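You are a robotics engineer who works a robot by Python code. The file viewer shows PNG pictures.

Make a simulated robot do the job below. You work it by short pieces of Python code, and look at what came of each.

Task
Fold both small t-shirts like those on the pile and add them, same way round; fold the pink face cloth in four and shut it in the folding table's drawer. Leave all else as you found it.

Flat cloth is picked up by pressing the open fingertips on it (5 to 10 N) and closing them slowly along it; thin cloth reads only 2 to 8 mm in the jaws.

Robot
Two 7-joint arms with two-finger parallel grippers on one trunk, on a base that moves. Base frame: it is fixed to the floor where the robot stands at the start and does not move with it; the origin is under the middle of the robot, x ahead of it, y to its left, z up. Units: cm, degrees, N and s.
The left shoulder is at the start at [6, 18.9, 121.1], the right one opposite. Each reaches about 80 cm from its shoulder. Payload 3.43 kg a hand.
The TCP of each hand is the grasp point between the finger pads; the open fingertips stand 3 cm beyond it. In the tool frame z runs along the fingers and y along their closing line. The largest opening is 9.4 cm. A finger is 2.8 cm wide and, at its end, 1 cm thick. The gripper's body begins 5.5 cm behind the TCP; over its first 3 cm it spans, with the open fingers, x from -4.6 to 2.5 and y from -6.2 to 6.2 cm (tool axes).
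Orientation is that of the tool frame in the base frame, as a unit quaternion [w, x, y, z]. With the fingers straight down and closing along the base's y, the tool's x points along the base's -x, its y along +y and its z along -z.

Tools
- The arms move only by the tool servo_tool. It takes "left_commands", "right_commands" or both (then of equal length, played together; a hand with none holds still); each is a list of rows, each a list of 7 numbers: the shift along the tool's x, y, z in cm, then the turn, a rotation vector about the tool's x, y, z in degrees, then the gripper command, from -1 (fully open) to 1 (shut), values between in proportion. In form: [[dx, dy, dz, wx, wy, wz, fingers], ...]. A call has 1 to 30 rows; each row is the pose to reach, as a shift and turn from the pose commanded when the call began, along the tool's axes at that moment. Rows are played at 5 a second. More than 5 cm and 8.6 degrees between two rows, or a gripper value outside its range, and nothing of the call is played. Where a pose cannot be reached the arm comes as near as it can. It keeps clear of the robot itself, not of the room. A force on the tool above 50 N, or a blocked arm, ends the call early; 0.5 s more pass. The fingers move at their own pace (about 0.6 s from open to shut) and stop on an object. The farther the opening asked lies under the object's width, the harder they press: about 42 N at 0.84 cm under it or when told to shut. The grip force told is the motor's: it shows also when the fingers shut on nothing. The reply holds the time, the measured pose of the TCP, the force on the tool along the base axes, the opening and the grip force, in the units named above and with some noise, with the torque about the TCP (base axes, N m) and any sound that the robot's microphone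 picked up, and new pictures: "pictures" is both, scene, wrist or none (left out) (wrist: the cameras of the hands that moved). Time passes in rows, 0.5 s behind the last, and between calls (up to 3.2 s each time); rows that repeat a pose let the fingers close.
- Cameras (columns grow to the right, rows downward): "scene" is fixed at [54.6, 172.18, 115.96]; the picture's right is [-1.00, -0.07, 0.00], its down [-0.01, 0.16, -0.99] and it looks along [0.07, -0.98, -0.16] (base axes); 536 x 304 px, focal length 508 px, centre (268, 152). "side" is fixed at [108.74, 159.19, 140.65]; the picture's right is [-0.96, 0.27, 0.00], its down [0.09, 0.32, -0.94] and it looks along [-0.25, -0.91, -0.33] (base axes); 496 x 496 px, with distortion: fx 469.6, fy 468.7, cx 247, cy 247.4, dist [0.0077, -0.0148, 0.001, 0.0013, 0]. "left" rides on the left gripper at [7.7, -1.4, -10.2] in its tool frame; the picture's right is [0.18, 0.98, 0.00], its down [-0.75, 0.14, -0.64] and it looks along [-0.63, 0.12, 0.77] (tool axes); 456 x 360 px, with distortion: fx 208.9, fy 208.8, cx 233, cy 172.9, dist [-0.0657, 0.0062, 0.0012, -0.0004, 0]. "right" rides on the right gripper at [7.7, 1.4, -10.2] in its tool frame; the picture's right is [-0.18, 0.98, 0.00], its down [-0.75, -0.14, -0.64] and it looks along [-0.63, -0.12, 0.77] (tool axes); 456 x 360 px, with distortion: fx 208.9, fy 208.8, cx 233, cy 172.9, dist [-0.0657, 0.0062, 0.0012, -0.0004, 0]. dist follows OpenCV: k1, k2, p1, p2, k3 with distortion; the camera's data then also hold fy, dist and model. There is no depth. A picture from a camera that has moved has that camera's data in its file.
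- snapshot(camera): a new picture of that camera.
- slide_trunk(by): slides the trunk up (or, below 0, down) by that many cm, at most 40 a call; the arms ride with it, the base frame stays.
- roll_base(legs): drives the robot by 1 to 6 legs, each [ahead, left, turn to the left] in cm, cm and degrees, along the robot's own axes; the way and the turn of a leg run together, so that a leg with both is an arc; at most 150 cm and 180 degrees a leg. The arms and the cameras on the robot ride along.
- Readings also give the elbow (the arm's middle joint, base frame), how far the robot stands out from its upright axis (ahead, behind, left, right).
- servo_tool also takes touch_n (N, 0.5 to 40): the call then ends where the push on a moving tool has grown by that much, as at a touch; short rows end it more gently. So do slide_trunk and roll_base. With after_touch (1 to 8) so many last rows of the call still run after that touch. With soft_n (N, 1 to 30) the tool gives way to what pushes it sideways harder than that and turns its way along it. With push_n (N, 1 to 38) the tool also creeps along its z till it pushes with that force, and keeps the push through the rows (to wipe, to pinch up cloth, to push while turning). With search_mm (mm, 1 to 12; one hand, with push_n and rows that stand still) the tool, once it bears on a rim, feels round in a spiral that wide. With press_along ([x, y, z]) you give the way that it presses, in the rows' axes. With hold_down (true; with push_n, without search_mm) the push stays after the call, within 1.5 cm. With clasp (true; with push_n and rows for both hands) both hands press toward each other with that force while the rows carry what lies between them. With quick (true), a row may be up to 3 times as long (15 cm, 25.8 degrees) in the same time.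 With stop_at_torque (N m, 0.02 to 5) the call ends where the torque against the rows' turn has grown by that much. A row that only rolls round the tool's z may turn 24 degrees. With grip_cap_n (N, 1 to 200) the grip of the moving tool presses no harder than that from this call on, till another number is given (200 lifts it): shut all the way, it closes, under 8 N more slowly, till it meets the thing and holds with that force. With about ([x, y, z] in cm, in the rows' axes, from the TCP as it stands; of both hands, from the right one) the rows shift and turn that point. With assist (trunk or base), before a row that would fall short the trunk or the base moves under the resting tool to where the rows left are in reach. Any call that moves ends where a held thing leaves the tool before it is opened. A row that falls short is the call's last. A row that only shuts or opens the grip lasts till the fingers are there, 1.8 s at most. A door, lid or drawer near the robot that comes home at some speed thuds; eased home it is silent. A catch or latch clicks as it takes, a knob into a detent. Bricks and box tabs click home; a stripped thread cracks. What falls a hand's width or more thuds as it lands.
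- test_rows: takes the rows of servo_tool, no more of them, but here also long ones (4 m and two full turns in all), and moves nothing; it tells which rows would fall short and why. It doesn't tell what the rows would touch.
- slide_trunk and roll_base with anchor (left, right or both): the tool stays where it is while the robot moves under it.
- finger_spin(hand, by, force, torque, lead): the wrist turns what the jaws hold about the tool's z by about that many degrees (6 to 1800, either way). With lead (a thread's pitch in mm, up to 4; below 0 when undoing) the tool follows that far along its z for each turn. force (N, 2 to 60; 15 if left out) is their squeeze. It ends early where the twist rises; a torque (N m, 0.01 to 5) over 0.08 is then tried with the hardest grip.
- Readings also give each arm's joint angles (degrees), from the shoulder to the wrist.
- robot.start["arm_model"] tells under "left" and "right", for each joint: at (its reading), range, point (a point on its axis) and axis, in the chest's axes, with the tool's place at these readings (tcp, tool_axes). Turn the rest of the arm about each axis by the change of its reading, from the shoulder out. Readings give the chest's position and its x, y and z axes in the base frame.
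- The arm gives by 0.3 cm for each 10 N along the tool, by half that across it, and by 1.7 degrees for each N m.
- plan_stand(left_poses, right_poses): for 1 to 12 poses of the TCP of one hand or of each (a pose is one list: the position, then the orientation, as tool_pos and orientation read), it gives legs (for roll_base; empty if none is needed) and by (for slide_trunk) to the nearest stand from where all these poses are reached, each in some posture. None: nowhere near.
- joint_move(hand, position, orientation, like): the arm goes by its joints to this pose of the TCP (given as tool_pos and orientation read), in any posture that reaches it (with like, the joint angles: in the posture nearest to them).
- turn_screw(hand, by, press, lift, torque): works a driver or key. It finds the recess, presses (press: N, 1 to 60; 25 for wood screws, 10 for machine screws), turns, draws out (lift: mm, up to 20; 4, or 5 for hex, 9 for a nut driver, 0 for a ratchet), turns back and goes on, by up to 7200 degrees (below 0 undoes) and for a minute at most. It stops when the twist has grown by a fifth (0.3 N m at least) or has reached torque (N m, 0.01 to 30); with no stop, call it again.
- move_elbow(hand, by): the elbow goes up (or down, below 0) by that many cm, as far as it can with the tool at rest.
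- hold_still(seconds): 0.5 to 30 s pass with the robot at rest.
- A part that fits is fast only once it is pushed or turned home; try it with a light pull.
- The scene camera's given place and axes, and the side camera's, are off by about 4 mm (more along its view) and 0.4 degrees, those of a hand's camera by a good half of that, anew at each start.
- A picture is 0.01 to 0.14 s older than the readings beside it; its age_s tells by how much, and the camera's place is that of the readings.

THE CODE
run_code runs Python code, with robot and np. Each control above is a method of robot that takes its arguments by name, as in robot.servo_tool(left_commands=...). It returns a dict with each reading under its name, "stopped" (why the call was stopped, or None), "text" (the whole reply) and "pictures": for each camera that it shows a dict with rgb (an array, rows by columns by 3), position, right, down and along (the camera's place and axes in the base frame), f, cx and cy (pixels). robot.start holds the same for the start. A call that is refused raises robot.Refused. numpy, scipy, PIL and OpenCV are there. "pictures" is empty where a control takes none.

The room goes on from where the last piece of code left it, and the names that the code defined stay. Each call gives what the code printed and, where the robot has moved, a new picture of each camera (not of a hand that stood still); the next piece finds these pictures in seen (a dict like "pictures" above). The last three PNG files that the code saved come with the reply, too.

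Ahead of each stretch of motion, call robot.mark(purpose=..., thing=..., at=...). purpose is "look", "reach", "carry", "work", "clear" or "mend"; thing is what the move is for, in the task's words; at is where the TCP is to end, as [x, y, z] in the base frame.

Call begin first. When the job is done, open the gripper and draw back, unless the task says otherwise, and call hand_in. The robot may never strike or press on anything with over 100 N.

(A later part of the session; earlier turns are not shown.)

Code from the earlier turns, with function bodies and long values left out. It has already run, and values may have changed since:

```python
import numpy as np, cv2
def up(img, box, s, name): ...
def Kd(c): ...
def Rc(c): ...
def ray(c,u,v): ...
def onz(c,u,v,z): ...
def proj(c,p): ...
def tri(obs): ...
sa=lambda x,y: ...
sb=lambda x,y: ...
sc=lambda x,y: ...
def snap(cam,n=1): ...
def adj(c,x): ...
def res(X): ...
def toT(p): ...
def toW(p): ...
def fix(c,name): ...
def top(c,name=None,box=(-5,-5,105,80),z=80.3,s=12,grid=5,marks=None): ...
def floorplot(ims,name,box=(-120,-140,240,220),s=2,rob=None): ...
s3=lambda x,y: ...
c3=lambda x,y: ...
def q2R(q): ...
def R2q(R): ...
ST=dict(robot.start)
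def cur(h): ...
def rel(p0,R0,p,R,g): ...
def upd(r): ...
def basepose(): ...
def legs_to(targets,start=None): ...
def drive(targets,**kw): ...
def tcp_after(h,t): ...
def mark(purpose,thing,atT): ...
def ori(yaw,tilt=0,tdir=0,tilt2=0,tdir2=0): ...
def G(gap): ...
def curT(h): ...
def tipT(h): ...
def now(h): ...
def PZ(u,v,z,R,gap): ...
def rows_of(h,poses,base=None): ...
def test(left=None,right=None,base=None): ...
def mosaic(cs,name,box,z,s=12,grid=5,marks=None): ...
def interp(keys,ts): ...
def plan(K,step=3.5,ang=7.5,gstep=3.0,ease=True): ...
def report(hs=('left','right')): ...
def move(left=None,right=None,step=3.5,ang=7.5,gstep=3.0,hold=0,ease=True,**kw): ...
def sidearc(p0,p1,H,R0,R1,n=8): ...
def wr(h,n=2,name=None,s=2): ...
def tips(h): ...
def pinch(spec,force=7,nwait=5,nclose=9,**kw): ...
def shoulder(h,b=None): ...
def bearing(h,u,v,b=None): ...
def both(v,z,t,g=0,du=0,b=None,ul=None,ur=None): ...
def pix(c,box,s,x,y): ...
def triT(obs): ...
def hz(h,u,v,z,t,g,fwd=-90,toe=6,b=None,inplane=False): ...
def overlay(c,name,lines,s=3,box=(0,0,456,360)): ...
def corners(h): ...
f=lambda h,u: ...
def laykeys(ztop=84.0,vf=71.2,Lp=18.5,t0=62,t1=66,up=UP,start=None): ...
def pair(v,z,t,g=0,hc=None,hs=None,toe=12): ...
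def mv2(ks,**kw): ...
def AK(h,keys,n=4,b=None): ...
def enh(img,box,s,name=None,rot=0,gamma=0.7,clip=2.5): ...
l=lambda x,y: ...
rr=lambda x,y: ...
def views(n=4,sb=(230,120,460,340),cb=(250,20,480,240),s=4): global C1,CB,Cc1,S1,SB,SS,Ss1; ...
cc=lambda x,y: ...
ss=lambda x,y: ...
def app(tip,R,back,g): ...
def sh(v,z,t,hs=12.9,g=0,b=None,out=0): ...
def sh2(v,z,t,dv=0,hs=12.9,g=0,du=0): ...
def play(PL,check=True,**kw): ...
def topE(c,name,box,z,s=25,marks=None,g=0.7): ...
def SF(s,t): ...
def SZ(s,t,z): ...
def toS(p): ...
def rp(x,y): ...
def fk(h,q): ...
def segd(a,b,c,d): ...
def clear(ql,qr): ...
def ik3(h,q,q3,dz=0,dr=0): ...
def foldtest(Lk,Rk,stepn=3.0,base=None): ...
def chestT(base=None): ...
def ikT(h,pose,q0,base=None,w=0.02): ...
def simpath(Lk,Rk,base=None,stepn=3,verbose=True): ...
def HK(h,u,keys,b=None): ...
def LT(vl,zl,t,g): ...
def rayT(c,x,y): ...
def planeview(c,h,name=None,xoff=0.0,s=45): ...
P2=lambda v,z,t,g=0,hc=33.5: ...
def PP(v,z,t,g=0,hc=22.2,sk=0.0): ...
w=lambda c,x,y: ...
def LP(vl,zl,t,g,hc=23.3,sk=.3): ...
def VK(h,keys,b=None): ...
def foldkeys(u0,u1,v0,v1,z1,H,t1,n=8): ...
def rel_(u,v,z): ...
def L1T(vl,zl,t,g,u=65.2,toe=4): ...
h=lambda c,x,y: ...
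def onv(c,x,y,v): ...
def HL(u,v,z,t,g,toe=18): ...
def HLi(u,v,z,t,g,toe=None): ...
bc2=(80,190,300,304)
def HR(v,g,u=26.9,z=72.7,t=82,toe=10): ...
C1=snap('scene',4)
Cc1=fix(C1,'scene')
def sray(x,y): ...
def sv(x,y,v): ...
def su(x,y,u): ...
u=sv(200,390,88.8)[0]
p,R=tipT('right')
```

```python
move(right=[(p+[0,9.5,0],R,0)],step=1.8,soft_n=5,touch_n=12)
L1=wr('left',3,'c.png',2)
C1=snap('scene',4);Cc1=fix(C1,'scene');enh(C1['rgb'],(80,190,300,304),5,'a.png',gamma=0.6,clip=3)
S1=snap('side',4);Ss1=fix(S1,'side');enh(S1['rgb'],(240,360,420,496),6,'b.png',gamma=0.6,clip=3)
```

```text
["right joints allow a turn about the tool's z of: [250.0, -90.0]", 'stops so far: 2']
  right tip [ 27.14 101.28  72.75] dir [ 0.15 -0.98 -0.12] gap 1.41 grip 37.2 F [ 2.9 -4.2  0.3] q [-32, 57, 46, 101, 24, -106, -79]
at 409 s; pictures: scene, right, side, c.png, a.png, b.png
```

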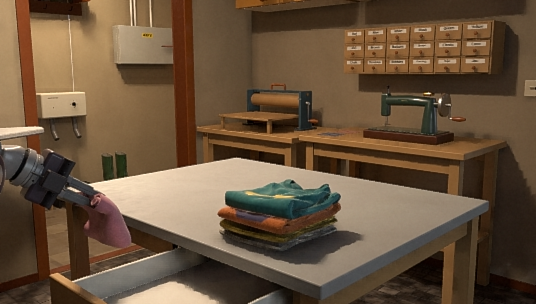

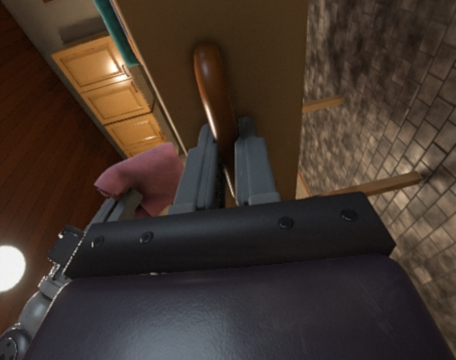

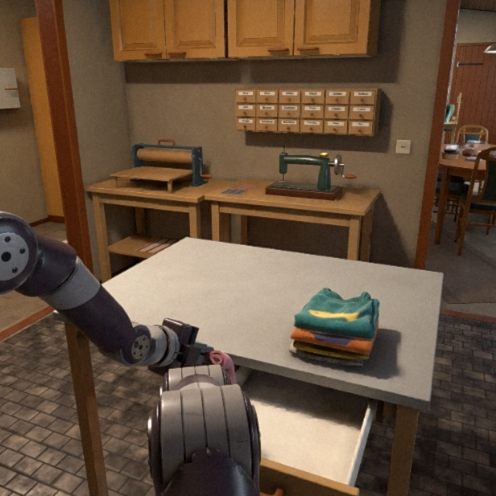

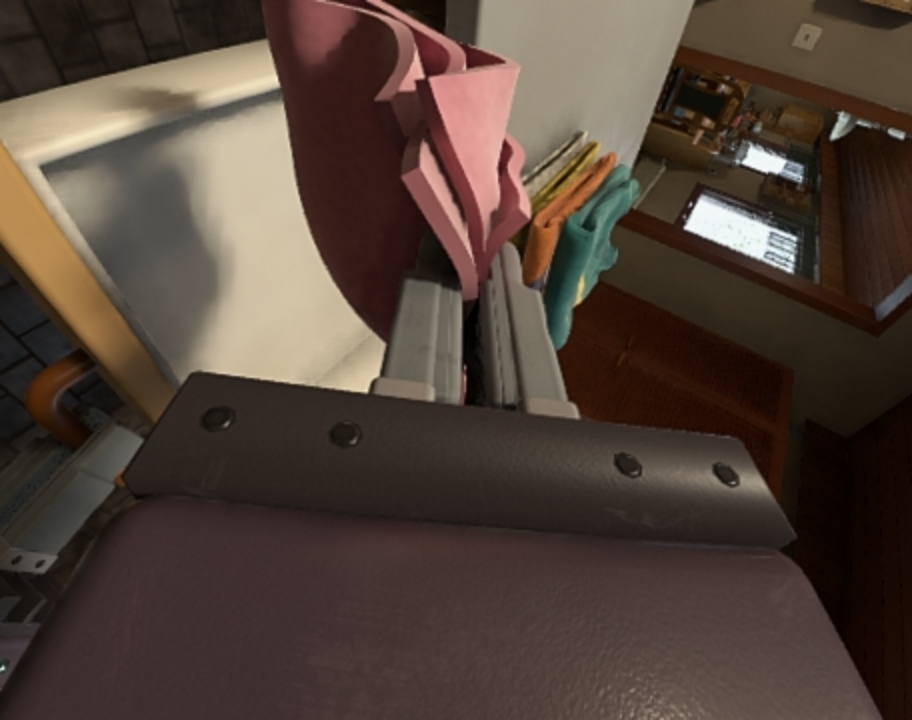

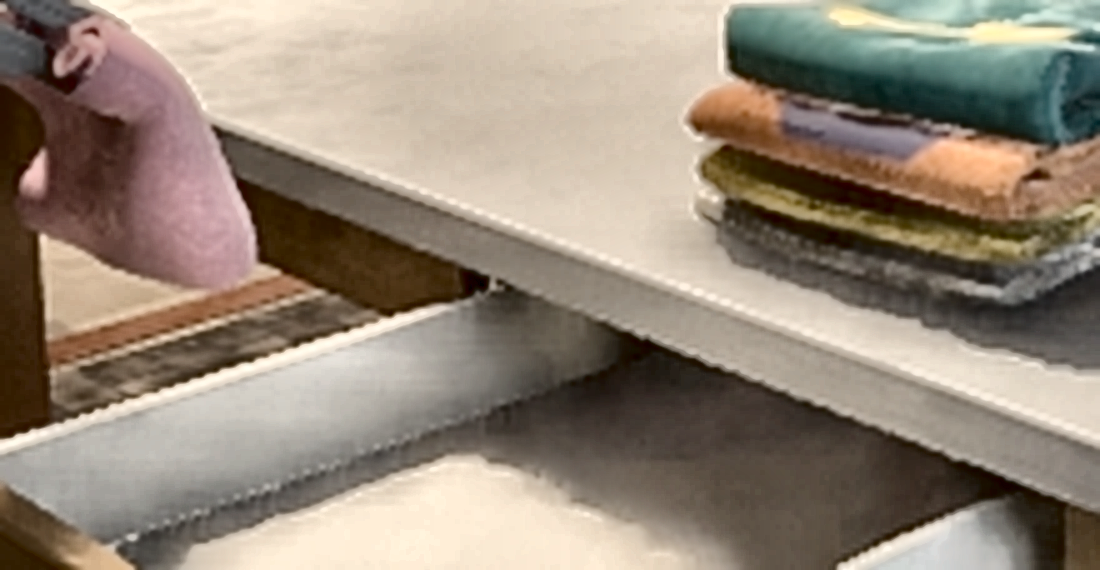

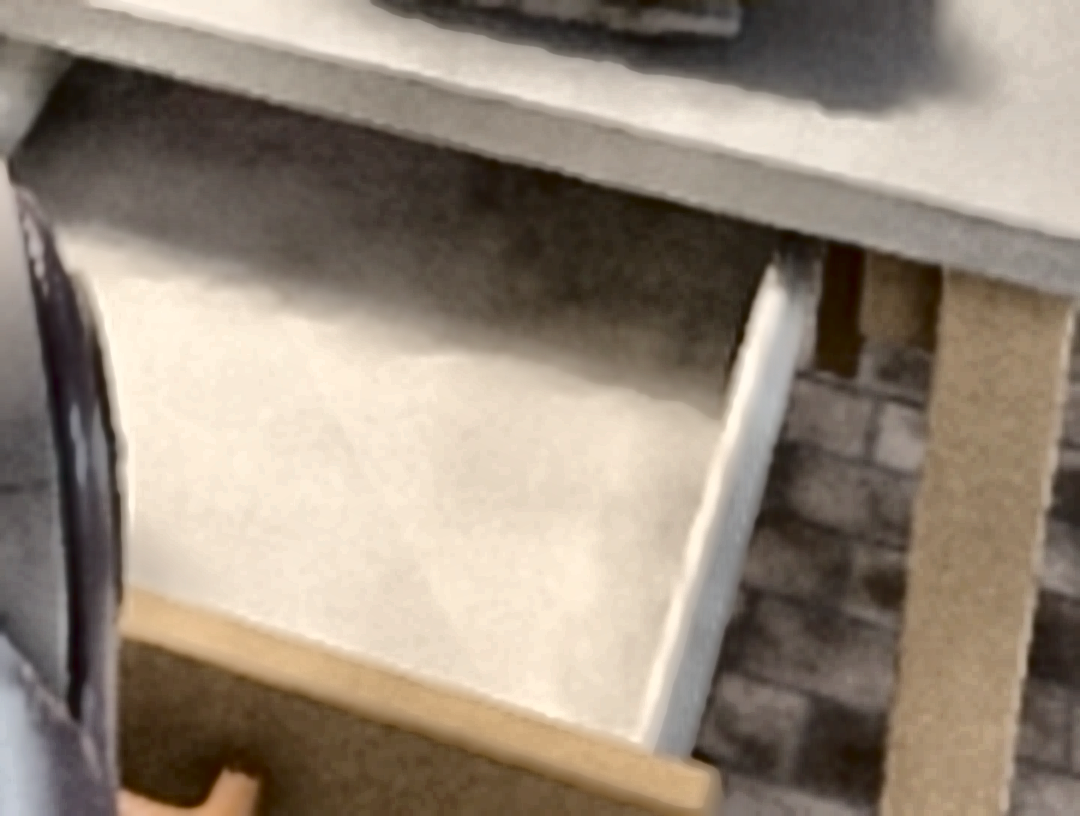

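```python
def uzline(obs):
    A=[];B=[]
    for c,px,py in obs:
        o=toT(c['position']);d=toT(np.array(c['position'])+ray(c,px,py))-o
        n=np.array([d[2],-d[0]]);n/=np.linalg.norm(n);A.append(n);B.append(n@o[[0,2]])
    x=np.linalg.lstsq(np.array(A),np.array(B),rcond=None)[0];return x.round(1),(np.array(A)@x-B).round(2)
bs3=(240,360,420,496)
print('floor +u',uzline([pix(Cc1,bc2,5,130,537),pix(Cc1,bc2,5,500,408),h(L1,45,165),h(L1,280,88),pix(Ss1,bs3,6,70,65),pix(Ss1,bs3,6,15,155)]))
print('top +u',uzline([pix(Cc1,bc2,5,0,447),pix(Cc1,bc2,5,450,305),h(L1,0,112),h(L1,265,48)]))
print('top -u',uzline([pix(Cc1,bc2,5,850,565),pix(Cc1,bc2,5,990,502),pix(Ss1,bs3,6,770,280),pix(Ss1,bs3,6,648,735)]))
print('inner front corner',[np.round(toT(onz(*h(L1,40,166),z)),1) for z in (68,69)])
R1=wr('right',3,'c.png',2)
print('cloth tip (scene) at u=',[su(235,280,u) for u in (33,35,37)],su(25,220,47))
print(tipT('left')[0])
```

```text
floor +u (array([41.8, 70.5]), array([-0.26, -0.38, -0.23, -0.22,  0.59,  0.23]))
top +u (array([45.1, 74.2]), array([ 0.  , -0.  ,  0.06, -0.06]))
top -u (array([11.6, 75. ]), array([ 0.04, -0.04,  0.14, -0.14]))
inner front corner [array([40.7, 95.9, 68. ]), array([41.1, 96.1, 69. ])]
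cloth tip (scene) at u= [array([33. , 90.2, 83.2]), array([35. , 89. , 82.4]), array([37. , 87.9, 81.6])] [47.  91.4 82.6]
[41.4348002  90.46329806 90.46031589]
at 409 s; pictures: c.png
```

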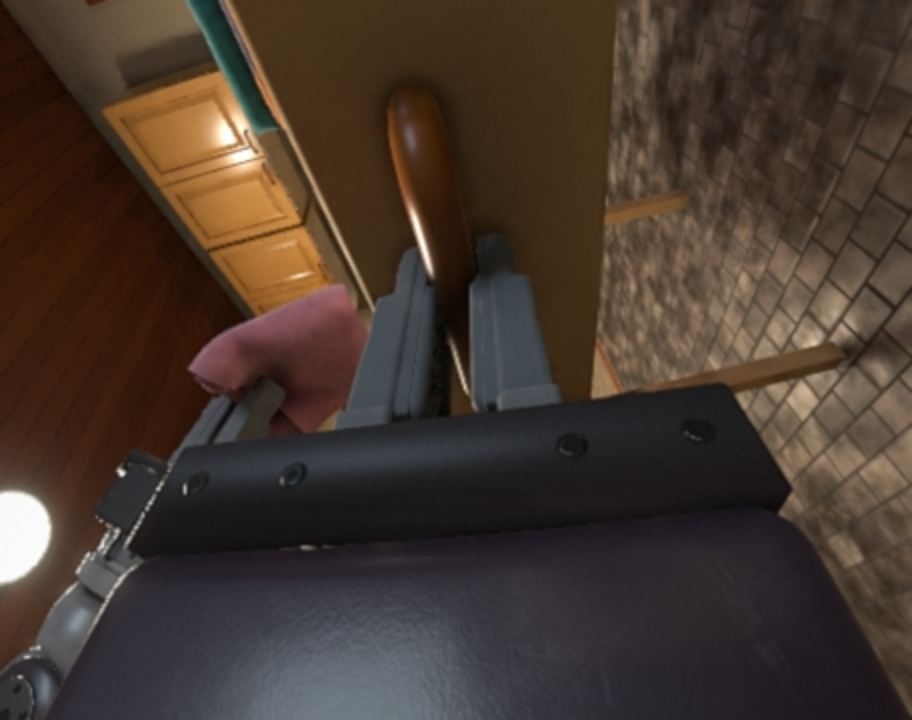

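```python
def gpts(side=-1):
    P=[]
    for x in (-4.6,2.5):
        for y in np.linspace(-6.2,6.2,5):
            for z in (-8.5,-11.5): P.append((x,y,z))
    for z in np.arange(-12,-30,-2.):
        for a in np.linspace(0,2*np.pi,12,endpoint=False): P.append((5*np.cos(a),5*np.sin(a),z))
    for x in (6,10.5):
        for y in (side*1.4-2.2,side*1.4+2.2):
            for z in (-11.5,-17): P.append((x,y,z))
    for x in (-1.4,1.4):
        for y,z in ((1.6,0),(-1.6,0),(2.3,-3),(-2.3,-3),(3,-8),(-3,-8)): P.append((x,y,z))
    return np.array(P)
BOX=dict(panel=((9,96.8,66),(45.7,100.3,76.8)),wallp=((42,60,68),(44.5,98,75.2)),wallm=((10.5,60,68),(12.3,98,75.2)),top=((0,0,77),(99,74.2,80.2)),pile=((13,48,80),(31.5,70,90.5)),rhand=((19,100,67),(31,125,79.5)))
def gap2(pose):
    p,R,g=pose;X=p+gpts()@R.T
    return {k:round(float(np.linalg.norm(np.maximum(np.maximum(np.array(a)-X,X-np.array(b)),0),axis=1).min()),1) for k,(a,b) in BOX.items()}
def LD(u,v,z,t,g,d): return PZ(u,v,z,ori(d-90,t,d),g)
side=[LD(33,88,88,55,0,-135),LD(24,87,84,50,0,-165),LD(20,87,79,48,0,-175),LD(23.5,87.3,76,47,0,-175),LD(26.8,87.6,72,47,0,-175),LD(32,88,77,45,3,-175)]
for k_ in side: print(gap2(k_))
print(foldtest([now('left')]+side,[now('right')]*7))
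simpath(side,[now('right')]*6,stepn=6)
```

```text
{'panel': 11.0, 'wallp': 12.6, 'wallm': 23.4, 'top': 14.9, 'pile': 16.5, 'rhand': 10.4}
{'panel': 8.3, 'wallp': 11.9, 'wallm': 14.4, 'top': 10.1, 'pile': 9.7, 'rhand': 8.1}
{'panel': 5.4, 'wallp': 11.4, 'wallm': 8.2, 'top': 5.0, 'pile': 7.2, 'rhand': 7.5}
{'panel': 4.0, 'wallp': 7.0, 'wallm': 10.2, 'top': 3.7, 'pile': 7.6, 'rhand': 7.4}
{'panel': 3.5, 'wallp': 2.4, 'wallm': 13.3, 'top': 3.6, 'pile': 8.8, 'rhand': 7.4}
{'panel': 3.8, 'wallp': 3.4, 'wallm': 18.7, 'top': 4.9, 'pile': 12.1, 'rhand': 10.1}
every row is in reach
[-10.  -1.  52.  94.  -9. -23. -84.] 0.0 [ -32.   57.   46.  101.   24. -105.  -80.] 0.0 19.2
[ -9.   5.  47.  95. -27. -25. -73.] 0.0 [ -32.   57.   46.  101.   24. -105.  -80.] 0.0 20.2
[ -8.  11.  41.  94. -42. -27. -64.] 0.0 [ -32.   57.   46.  101.   24. -105.  -80.] 0.0 21.2
[ -7.  17.  36.  93. -56. -29. -55.] 0.0 [ -32.   57.   46.  101.   24. -105.  -80.] 0.0 22.2
[ -6.  23.  30.  91. -69. -32. -48.] 0.0 [ -32.   57.   46.  101.   24. -105.  -80.] 0.0 23.0
[ -7.  29.  26.  87. -80. -35. -42.] 0.0 [ -32.   57.   46.  101.   24. -105.  -80.] 0.0 22.7
[ -8.  35.  22.  83. -91. -38. -36.] 0.0 [ -32.   57.   46.  101.   24. -105.  -80.] 0.0 21.9
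[  -9.   42.   18.   77. -100.  -42.  -30.] 0.0 [ -32.   57.   46.  101.   24. -105.  -80.] 0.0 21.3
[ -11.   49.   13.   70. -109.  -46.  -25.] 0.0 [ -32.   57.   46.  101.   24. -105.  -80.] 0.0 21.0
[ -13.   59.   10.   61. -115.  -51.  -21.] 0.0 [ -32.   57.   46.  101.   24. -105.  -80.] 0.0 19.4
[ -13.   66.    8.   54. -119.  -54.  -21.] 0.0 [ -32.   57.   46.  101.   24. -105.  -80.] 0.0 18.1
[  -9.   69.   10.   54. -118.  -54.  -29.] 0.0 [ -32.   57.   46.  101.   24. -105.  -80.] 0.0 16.7
[  -5.   64.   11.   59. -121.  -55.  -30.] 0.0 [ -32.   57.   46.  101.   24. -105.  -80.] 0.0 17.5
[  -3.   60.   11.   61. -123.  -57.  -30.] 0.0 [ -32.   57.   46.  101.   24. -105.  -80.] 0.0 18.7
at 409 s; pictures: scene, side
```

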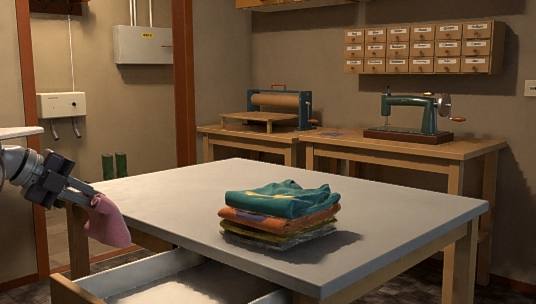

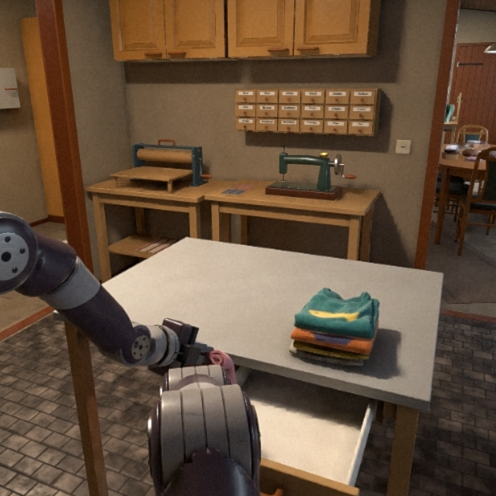

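```python
mark('carry','folded pink face cloth, into the drawer',[29,87.6,74])
move(left=[LD(33,88,89,56,0,-135),LD(24.5,87.2,86.5,53,0,-165),LD(20.3,87.2,83,52,0,-176),LD(19.8,87.2,80.3,52,0,-176)],step=3.2)
L1=wr('left',3,'c.png',2)
C1=snap('scene',4);Cc1=fix(C1,'scene');enh(C1['rgb'],(80,190,300,304),5,'a.png',gamma=0.6,clip=3)
S1=snap('side',4);Ss1=fix(S1,'side');enh(S1['rgb'],(240,360,420,496),6,'b.png',gamma=0.6,clip=3)
```

```text
["left joints allow a turn about the tool's z of: [160.0, -190.0]", 'stops so far: 2']
  left tip [19.79 87.26 80.38] dir [-0.79 -0.05 -0.61] gap 0.99 grip 36.6 F [ 0.9 -0.5  0.1] q [-14, 64, 9, 54, -115, -56, -22]
at 413 s; pictures: scene, left, side, c.png, a.png, b.png
```

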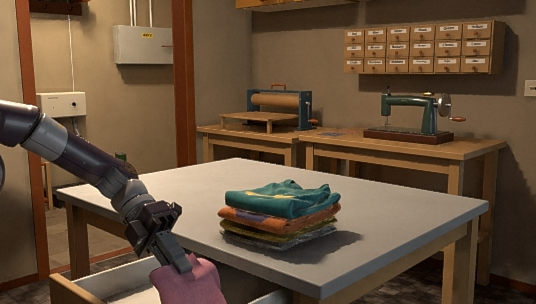

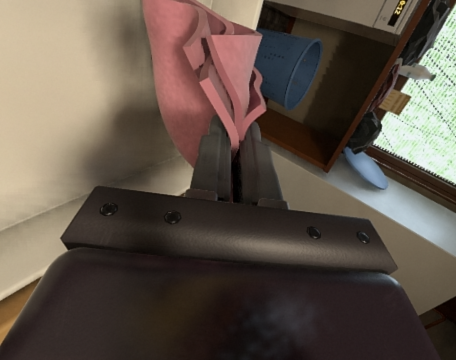

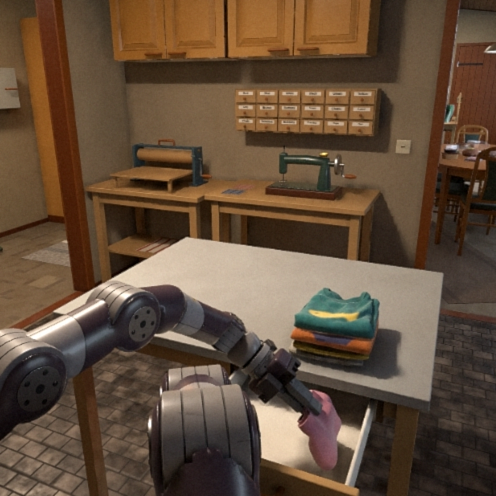

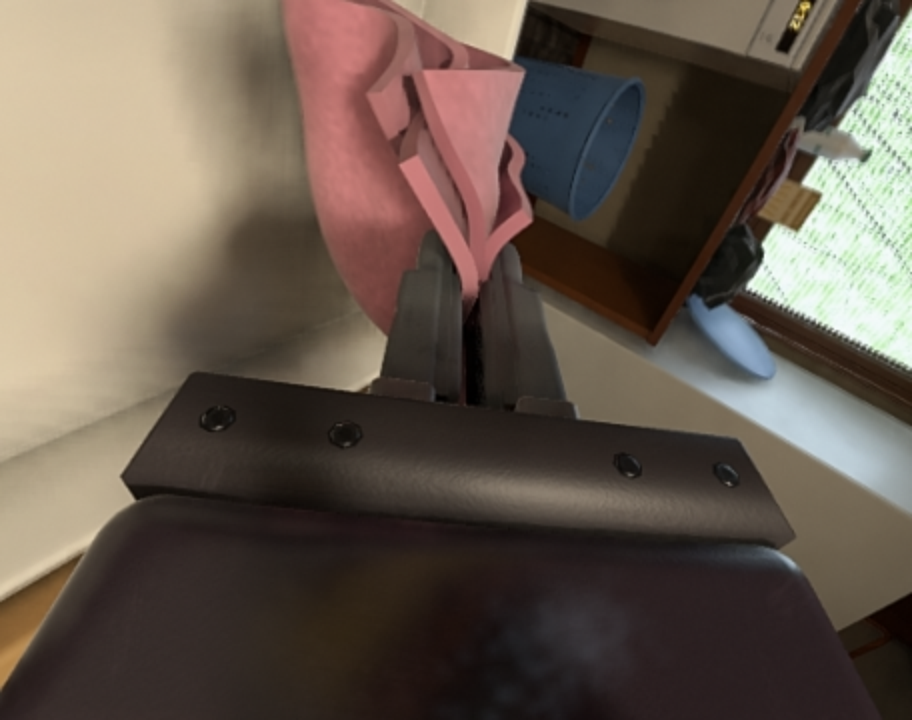

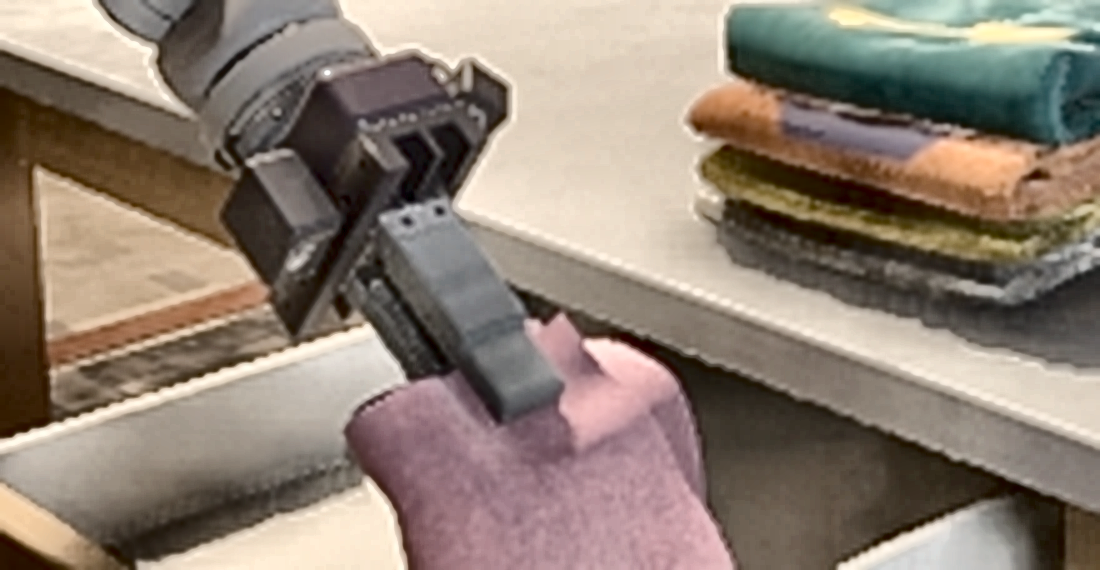

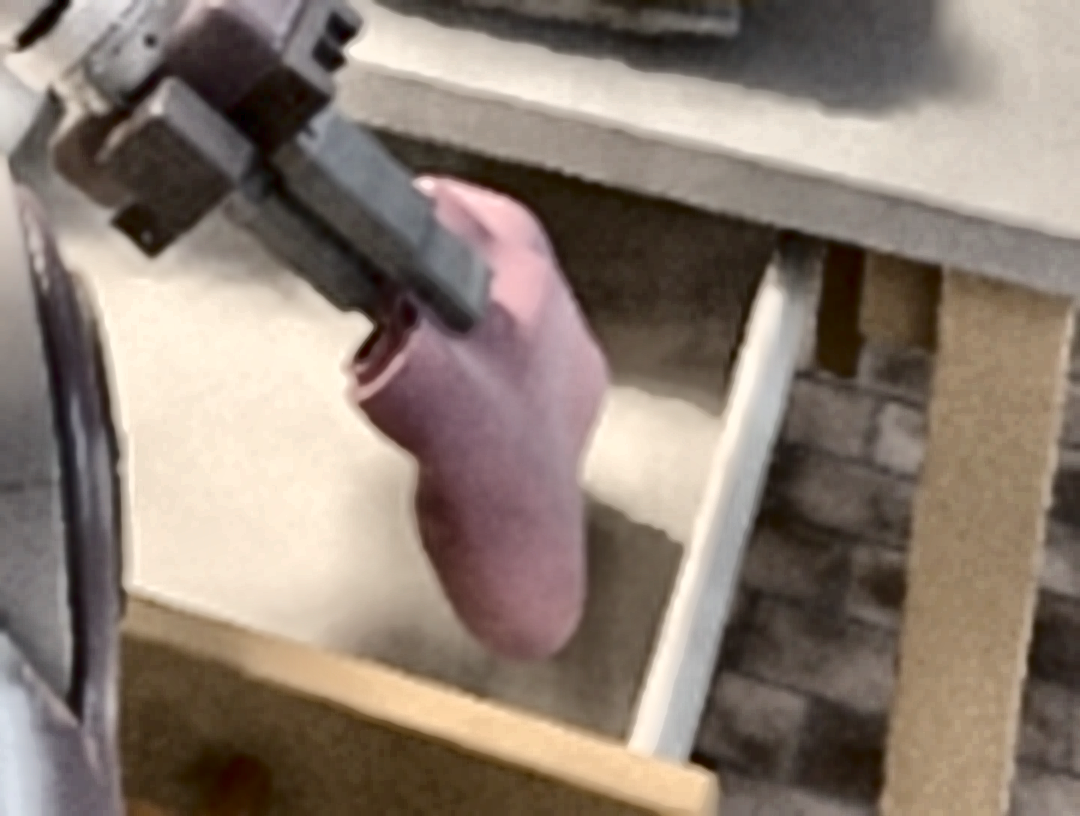

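```python
move(left=[LD(19.7,87.2,77.8,52,0,-176),LD(21.2,87.3,76.0,51,0,-177),LD(24.3,87.4,74.2,49,0,-178),LD(26.8,87.5,72.2,47,0,-178)],step=1.6,touch_n=5)
L1=wr('left',3,'c.png',2)
C1=snap('scene',4);Cc1=fix(C1,'scene');enh(C1['rgb'],(80,190,300,304),5,'a.png',gamma=0.6,clip=3)
S1=snap('side',4);Ss1=fix(S1,'side');enh(S1['rgb'],(240,360,420,496),6,'b.png',gamma=0.6,clip=3)
```

```text
["left joints allow a turn about the tool's z of: [150.0, -200.0]", 'stops so far: 2']
  left tip [26.81 87.35 72.24] dir [-0.73 -0.03 -0.68] gap 0.99 grip 36.3 F [ 0.7 -0.2  0.2] q [-8, 71, 10, 50, -120, -57, -30]
at 418 s; pictures: scene, left, side, c.png, a.png, b.png
```

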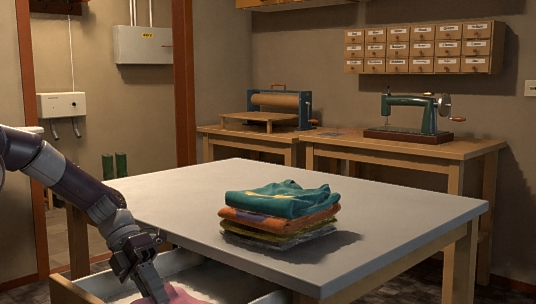

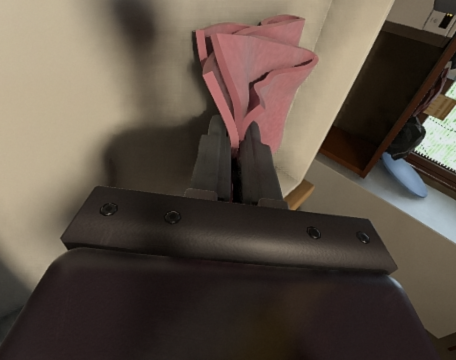

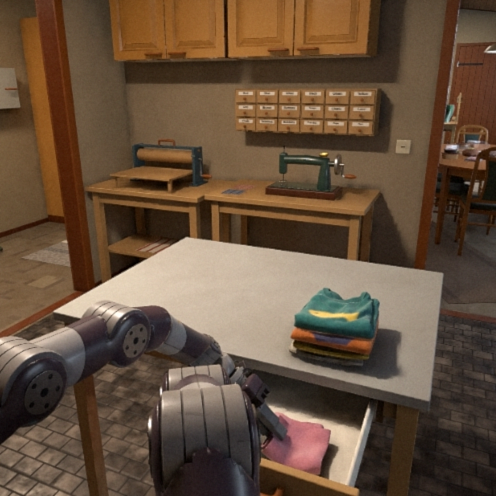

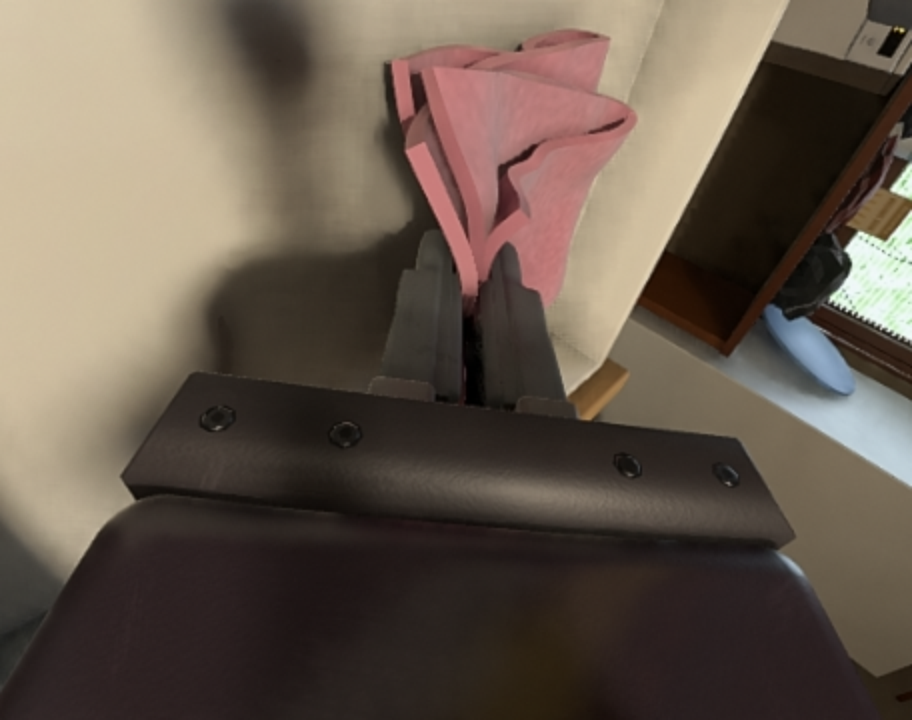

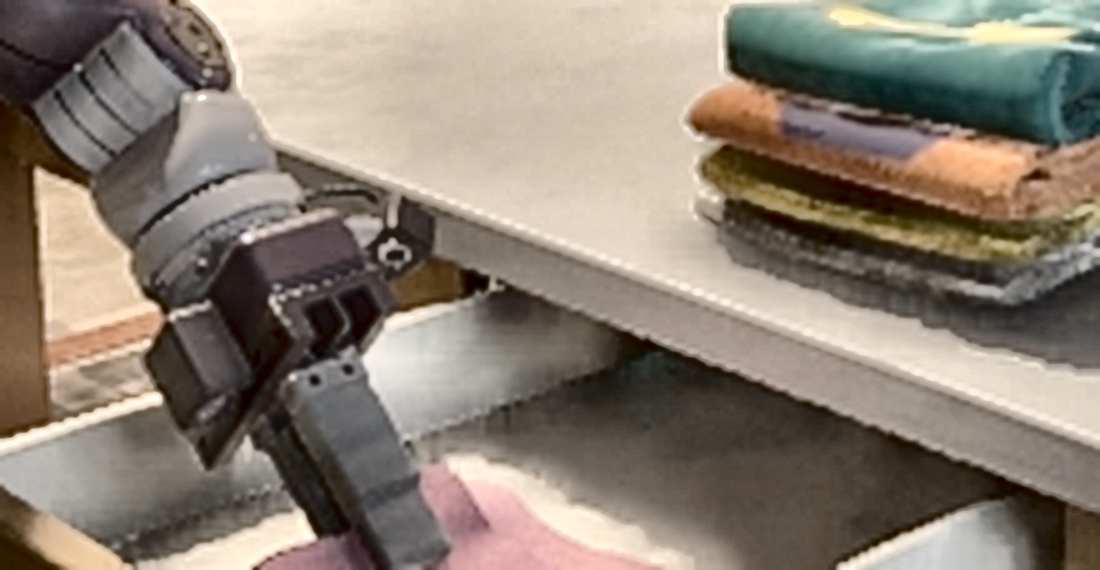

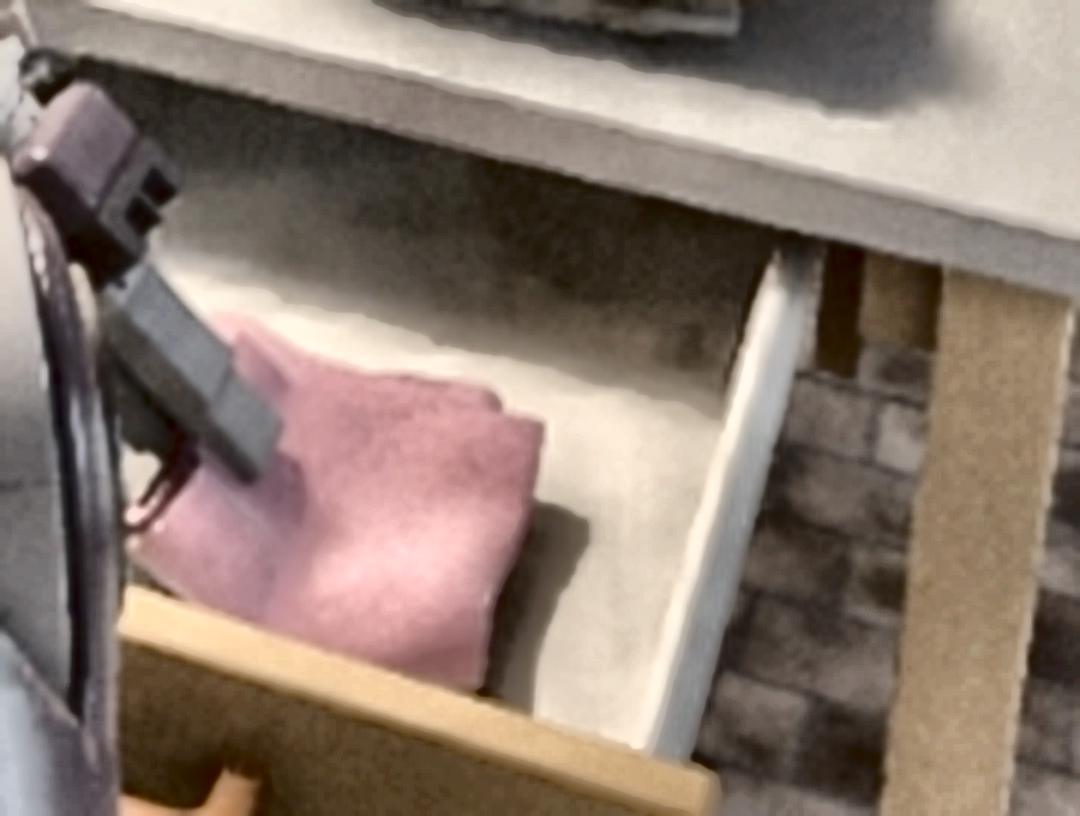

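```python
def LO(u,z,t,g,v=87.4,d=-178):
    a=np.radians(t);s=(g-1.0)/2;return LD(u-s*np.cos(a),v,z+s*np.sin(a),t,g,d)
ks=[LO(27.2,71.7,47,2.0),LO(27.2,71.7,47,3.6),LO(29.2,72.3,45,3.6),LO(31.6,74,43,3.6),LO(34,80,42,3.6),LD(41,90,90,48,3.6,-150)]
for k_ in ks: print(gap2(k_))
move(left=[LD(27.2,87.4,71.7,47,0,-178)],step=1.0,touch_n=5)
mark('clear','pink face cloth in the drawer',[43,92,92])
move(left=ks,step=2.6,gstep=1.3)
L1=wr('left',3,'c.png',2)
C1=snap('scene',4);Cc1=fix(C1,'scene');enh(C1['rgb'],(80,190,300,304),5,'a.png',gamma=0.6,clip=3)
S1=snap('side',4);Ss1=fix(S1,'side');enh(S1['rgb'],(240,360,420,496),6,'b.png',gamma=0.6,clip=3)
```

```text
{'panel': 4.4, 'wallp': 2.4, 'wallm': 13.4, 'top': 3.0, 'pile': 8.0, 'rhand': 7.9}
{'panel': 4.4, 'wallp': 3.1, 'wallm': 12.9, 'top': 3.1, 'pile': 7.8, 'rhand': 7.9}
{'panel': 4.4, 'wallp': 2.1, 'wallm': 14.8, 'top': 3.1, 'pile': 8.6, 'rhand': 8.2}
{'panel': 4.4, 'wallp': 1.9, 'wallm': 17.1, 'top': 3.1, 'pile': 9.9, 'rhand': 9.2}
{'panel': 7.7, 'wallp': 7.8, 'wallm': 20.6, 'top': 7.5, 'pile': 11.5, 'rhand': 11.5}
{'panel': 13.0, 'wallp': 13.6, 'wallm': 31.4, 'top': 17.4, 'pile': 20.5, 'rhand': 16.1}
["left joints allow a turn about the tool's z of: [150.0, -200.0]", 'stops so far: 2']
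  left tip [27.17 87.39 71.7 ] dir [-0.73 -0.03 -0.69] gap 0.99 grip 36.1 F [ 0.5 -0.5  0.1] q [-7, 72, 10, 50, -121, -57, -30]
["left joints allow a turn about the tool's z of: [150.0, -200.0]", 'stops so far: 2']
  left tip [41.   90.04 90.  ] dir [-0.64 -0.37 -0.67] gap 3.58 grip 0.1 F [ 0.9 -0.5  0.6] q [7, 27, 20, 88, -112, -47, -27]
at 422 s; pictures: scene, left, side, c.png, a.png, b.png
```

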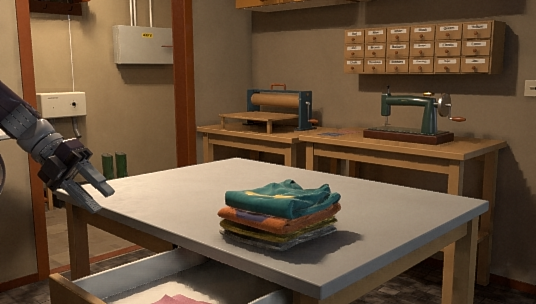

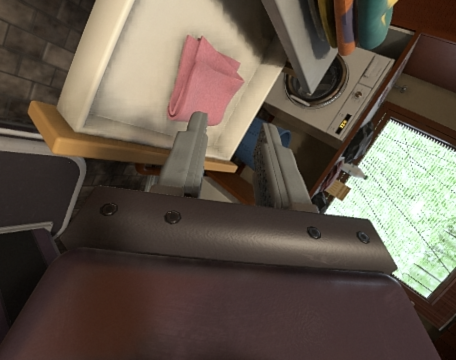

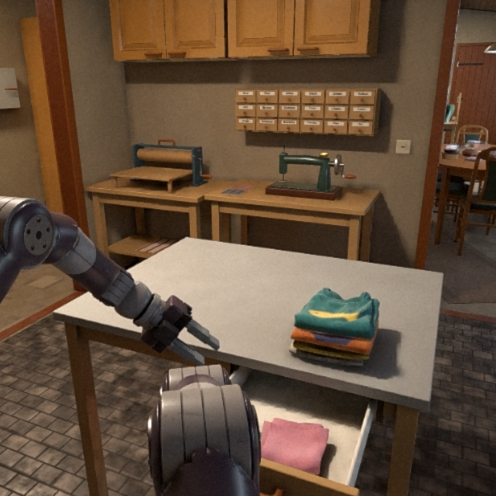

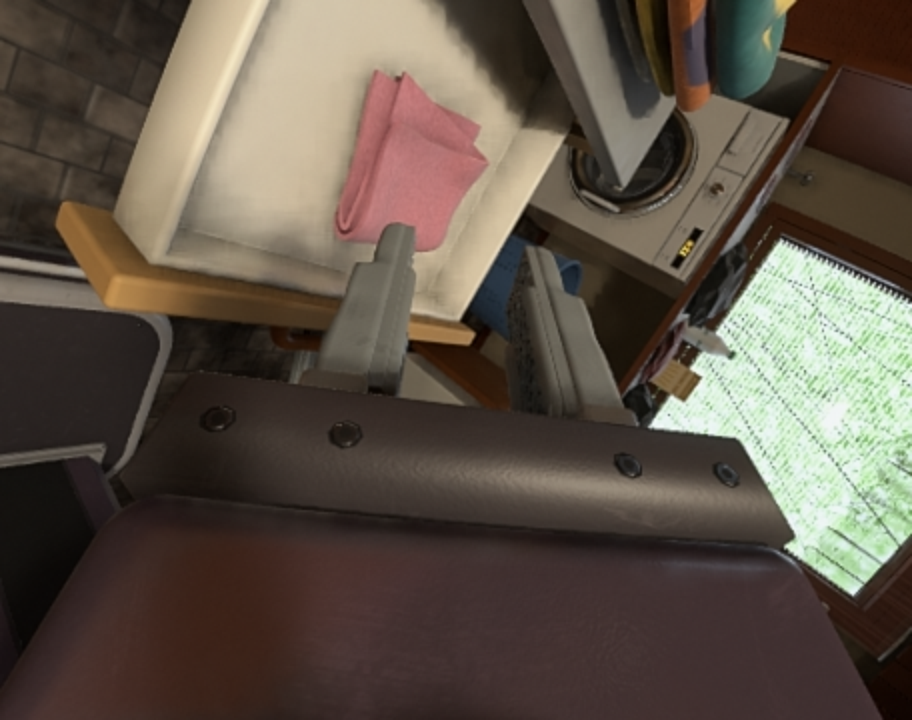

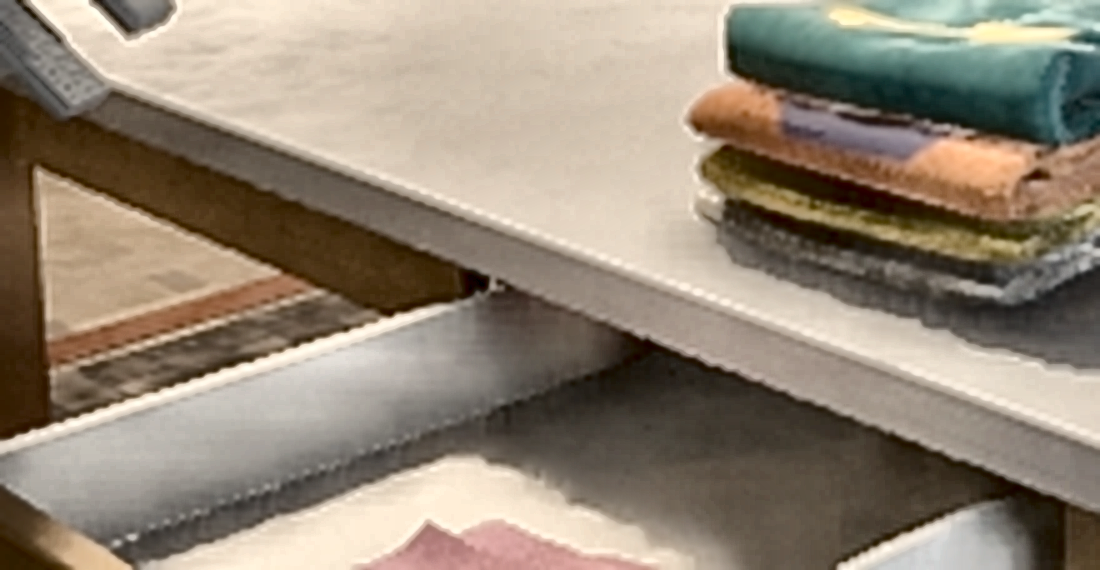

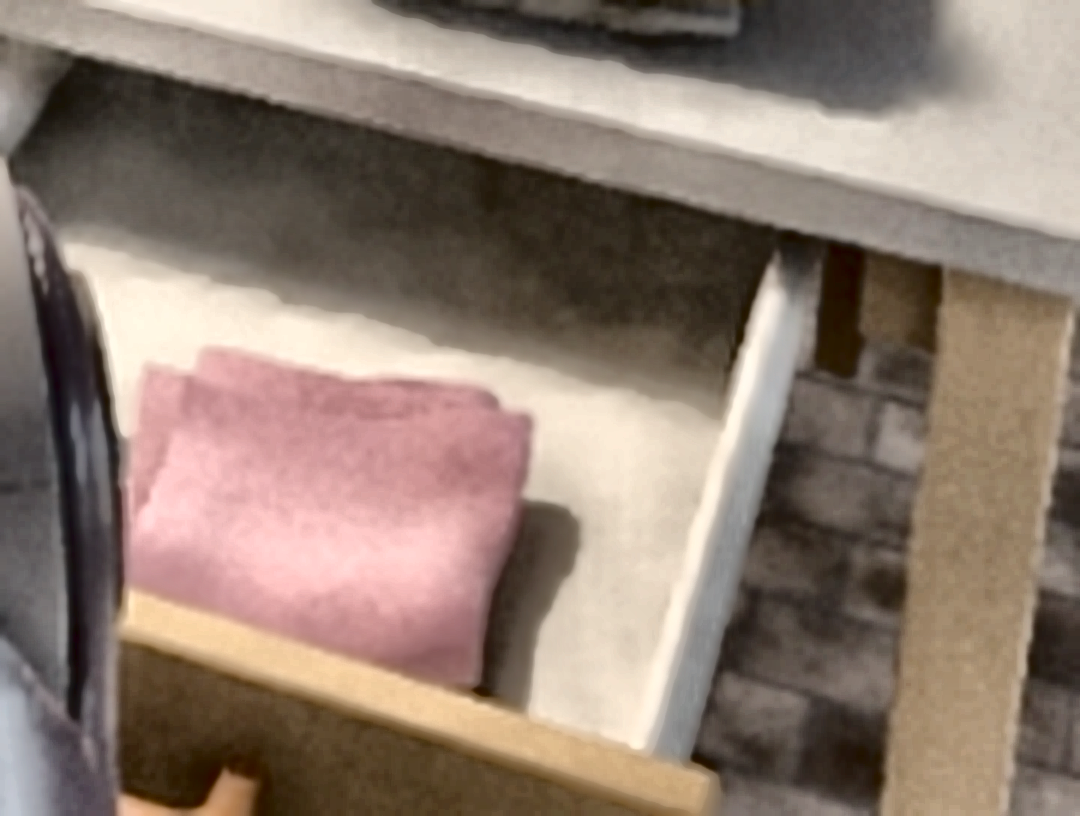

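```python
mosaic([Ss1,L1],'a.png',(8,72,46,102),70.5,s=18,grid=2)
p,R=tipT('right');print(p)
mark('work','drawer, shut it',[26.9,77.4,73])
move(right=[(np.array([26.95,77.2,72.65]),R,0)],step=2.0,soft_n=6)
p,R=tipT('right')
move(right=[(p+[0,-(p[1]-73.4),0],R,0)],step=0.4,soft_n=6,touch_n=8,ease=False)
print(ST['text'][-400:])
R1=wr('right',3,'c.png',2)
C1=snap('scene',4);Cc1=fix(C1,'scene');enh(C1['rgb'],(80,190,320,304),5,'b.png',gamma=0.6,clip=3)
```

```text
[ 27.12260866 101.4115672   72.74846369]
["right joints allow a turn about the tool's z of: [260.0, -80.0]", 'stops so far: 2']
  right tip [26.85 77.34 72.52] dir [ 0.15 -0.98 -0.12] gap 1.41 grip 37.8 F [4.1 2.  4. ] q [-14, 72, 22, 68, 6, -66, -91]
STOPPED stopped in row 9 (right hand): the force on the tool changed by as much as was asked; the commanded pose now lies on the row's line, as far along as the tool got
["right joints allow a turn about the tool's z of: [260.0, -80.0]", 'heard: thud', 'stops so far: 2', "stopped in row 9 (right hand): the force on the tool changed by as much as was asked; the commanded pose now lies on the row's line, as far along as the tool got"]
  right tip [26.84 74.47 72.47] dir [ 0.15 -0.98 -0.12] gap 1.41 grip 37.2 F [ 3.1  0.4 -0.5] q [-13, 76, 18, 62, 5, -60, -91]
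 x, y, heading: [123.3, 129.59, -128.7]
stands out: [73.0, 25.0, 30.0, 27.0]
chest position: [123.14, 129.33, 99.93]
chest axes: [[-0.6257, -0.7801, -0.0021], [0.7801, -0.6257, -0.0006], [-0.0008, -0.002, 1.0]]
heard: thud
stops so far: 2
stopped in row 9 (right hand): the force on the tool changed by as much as was asked; the commanded pose now lies on the row's line, as far along as the tool got
at 428 s; pictures: scene, right, side, a.png, c.png, b.png
```

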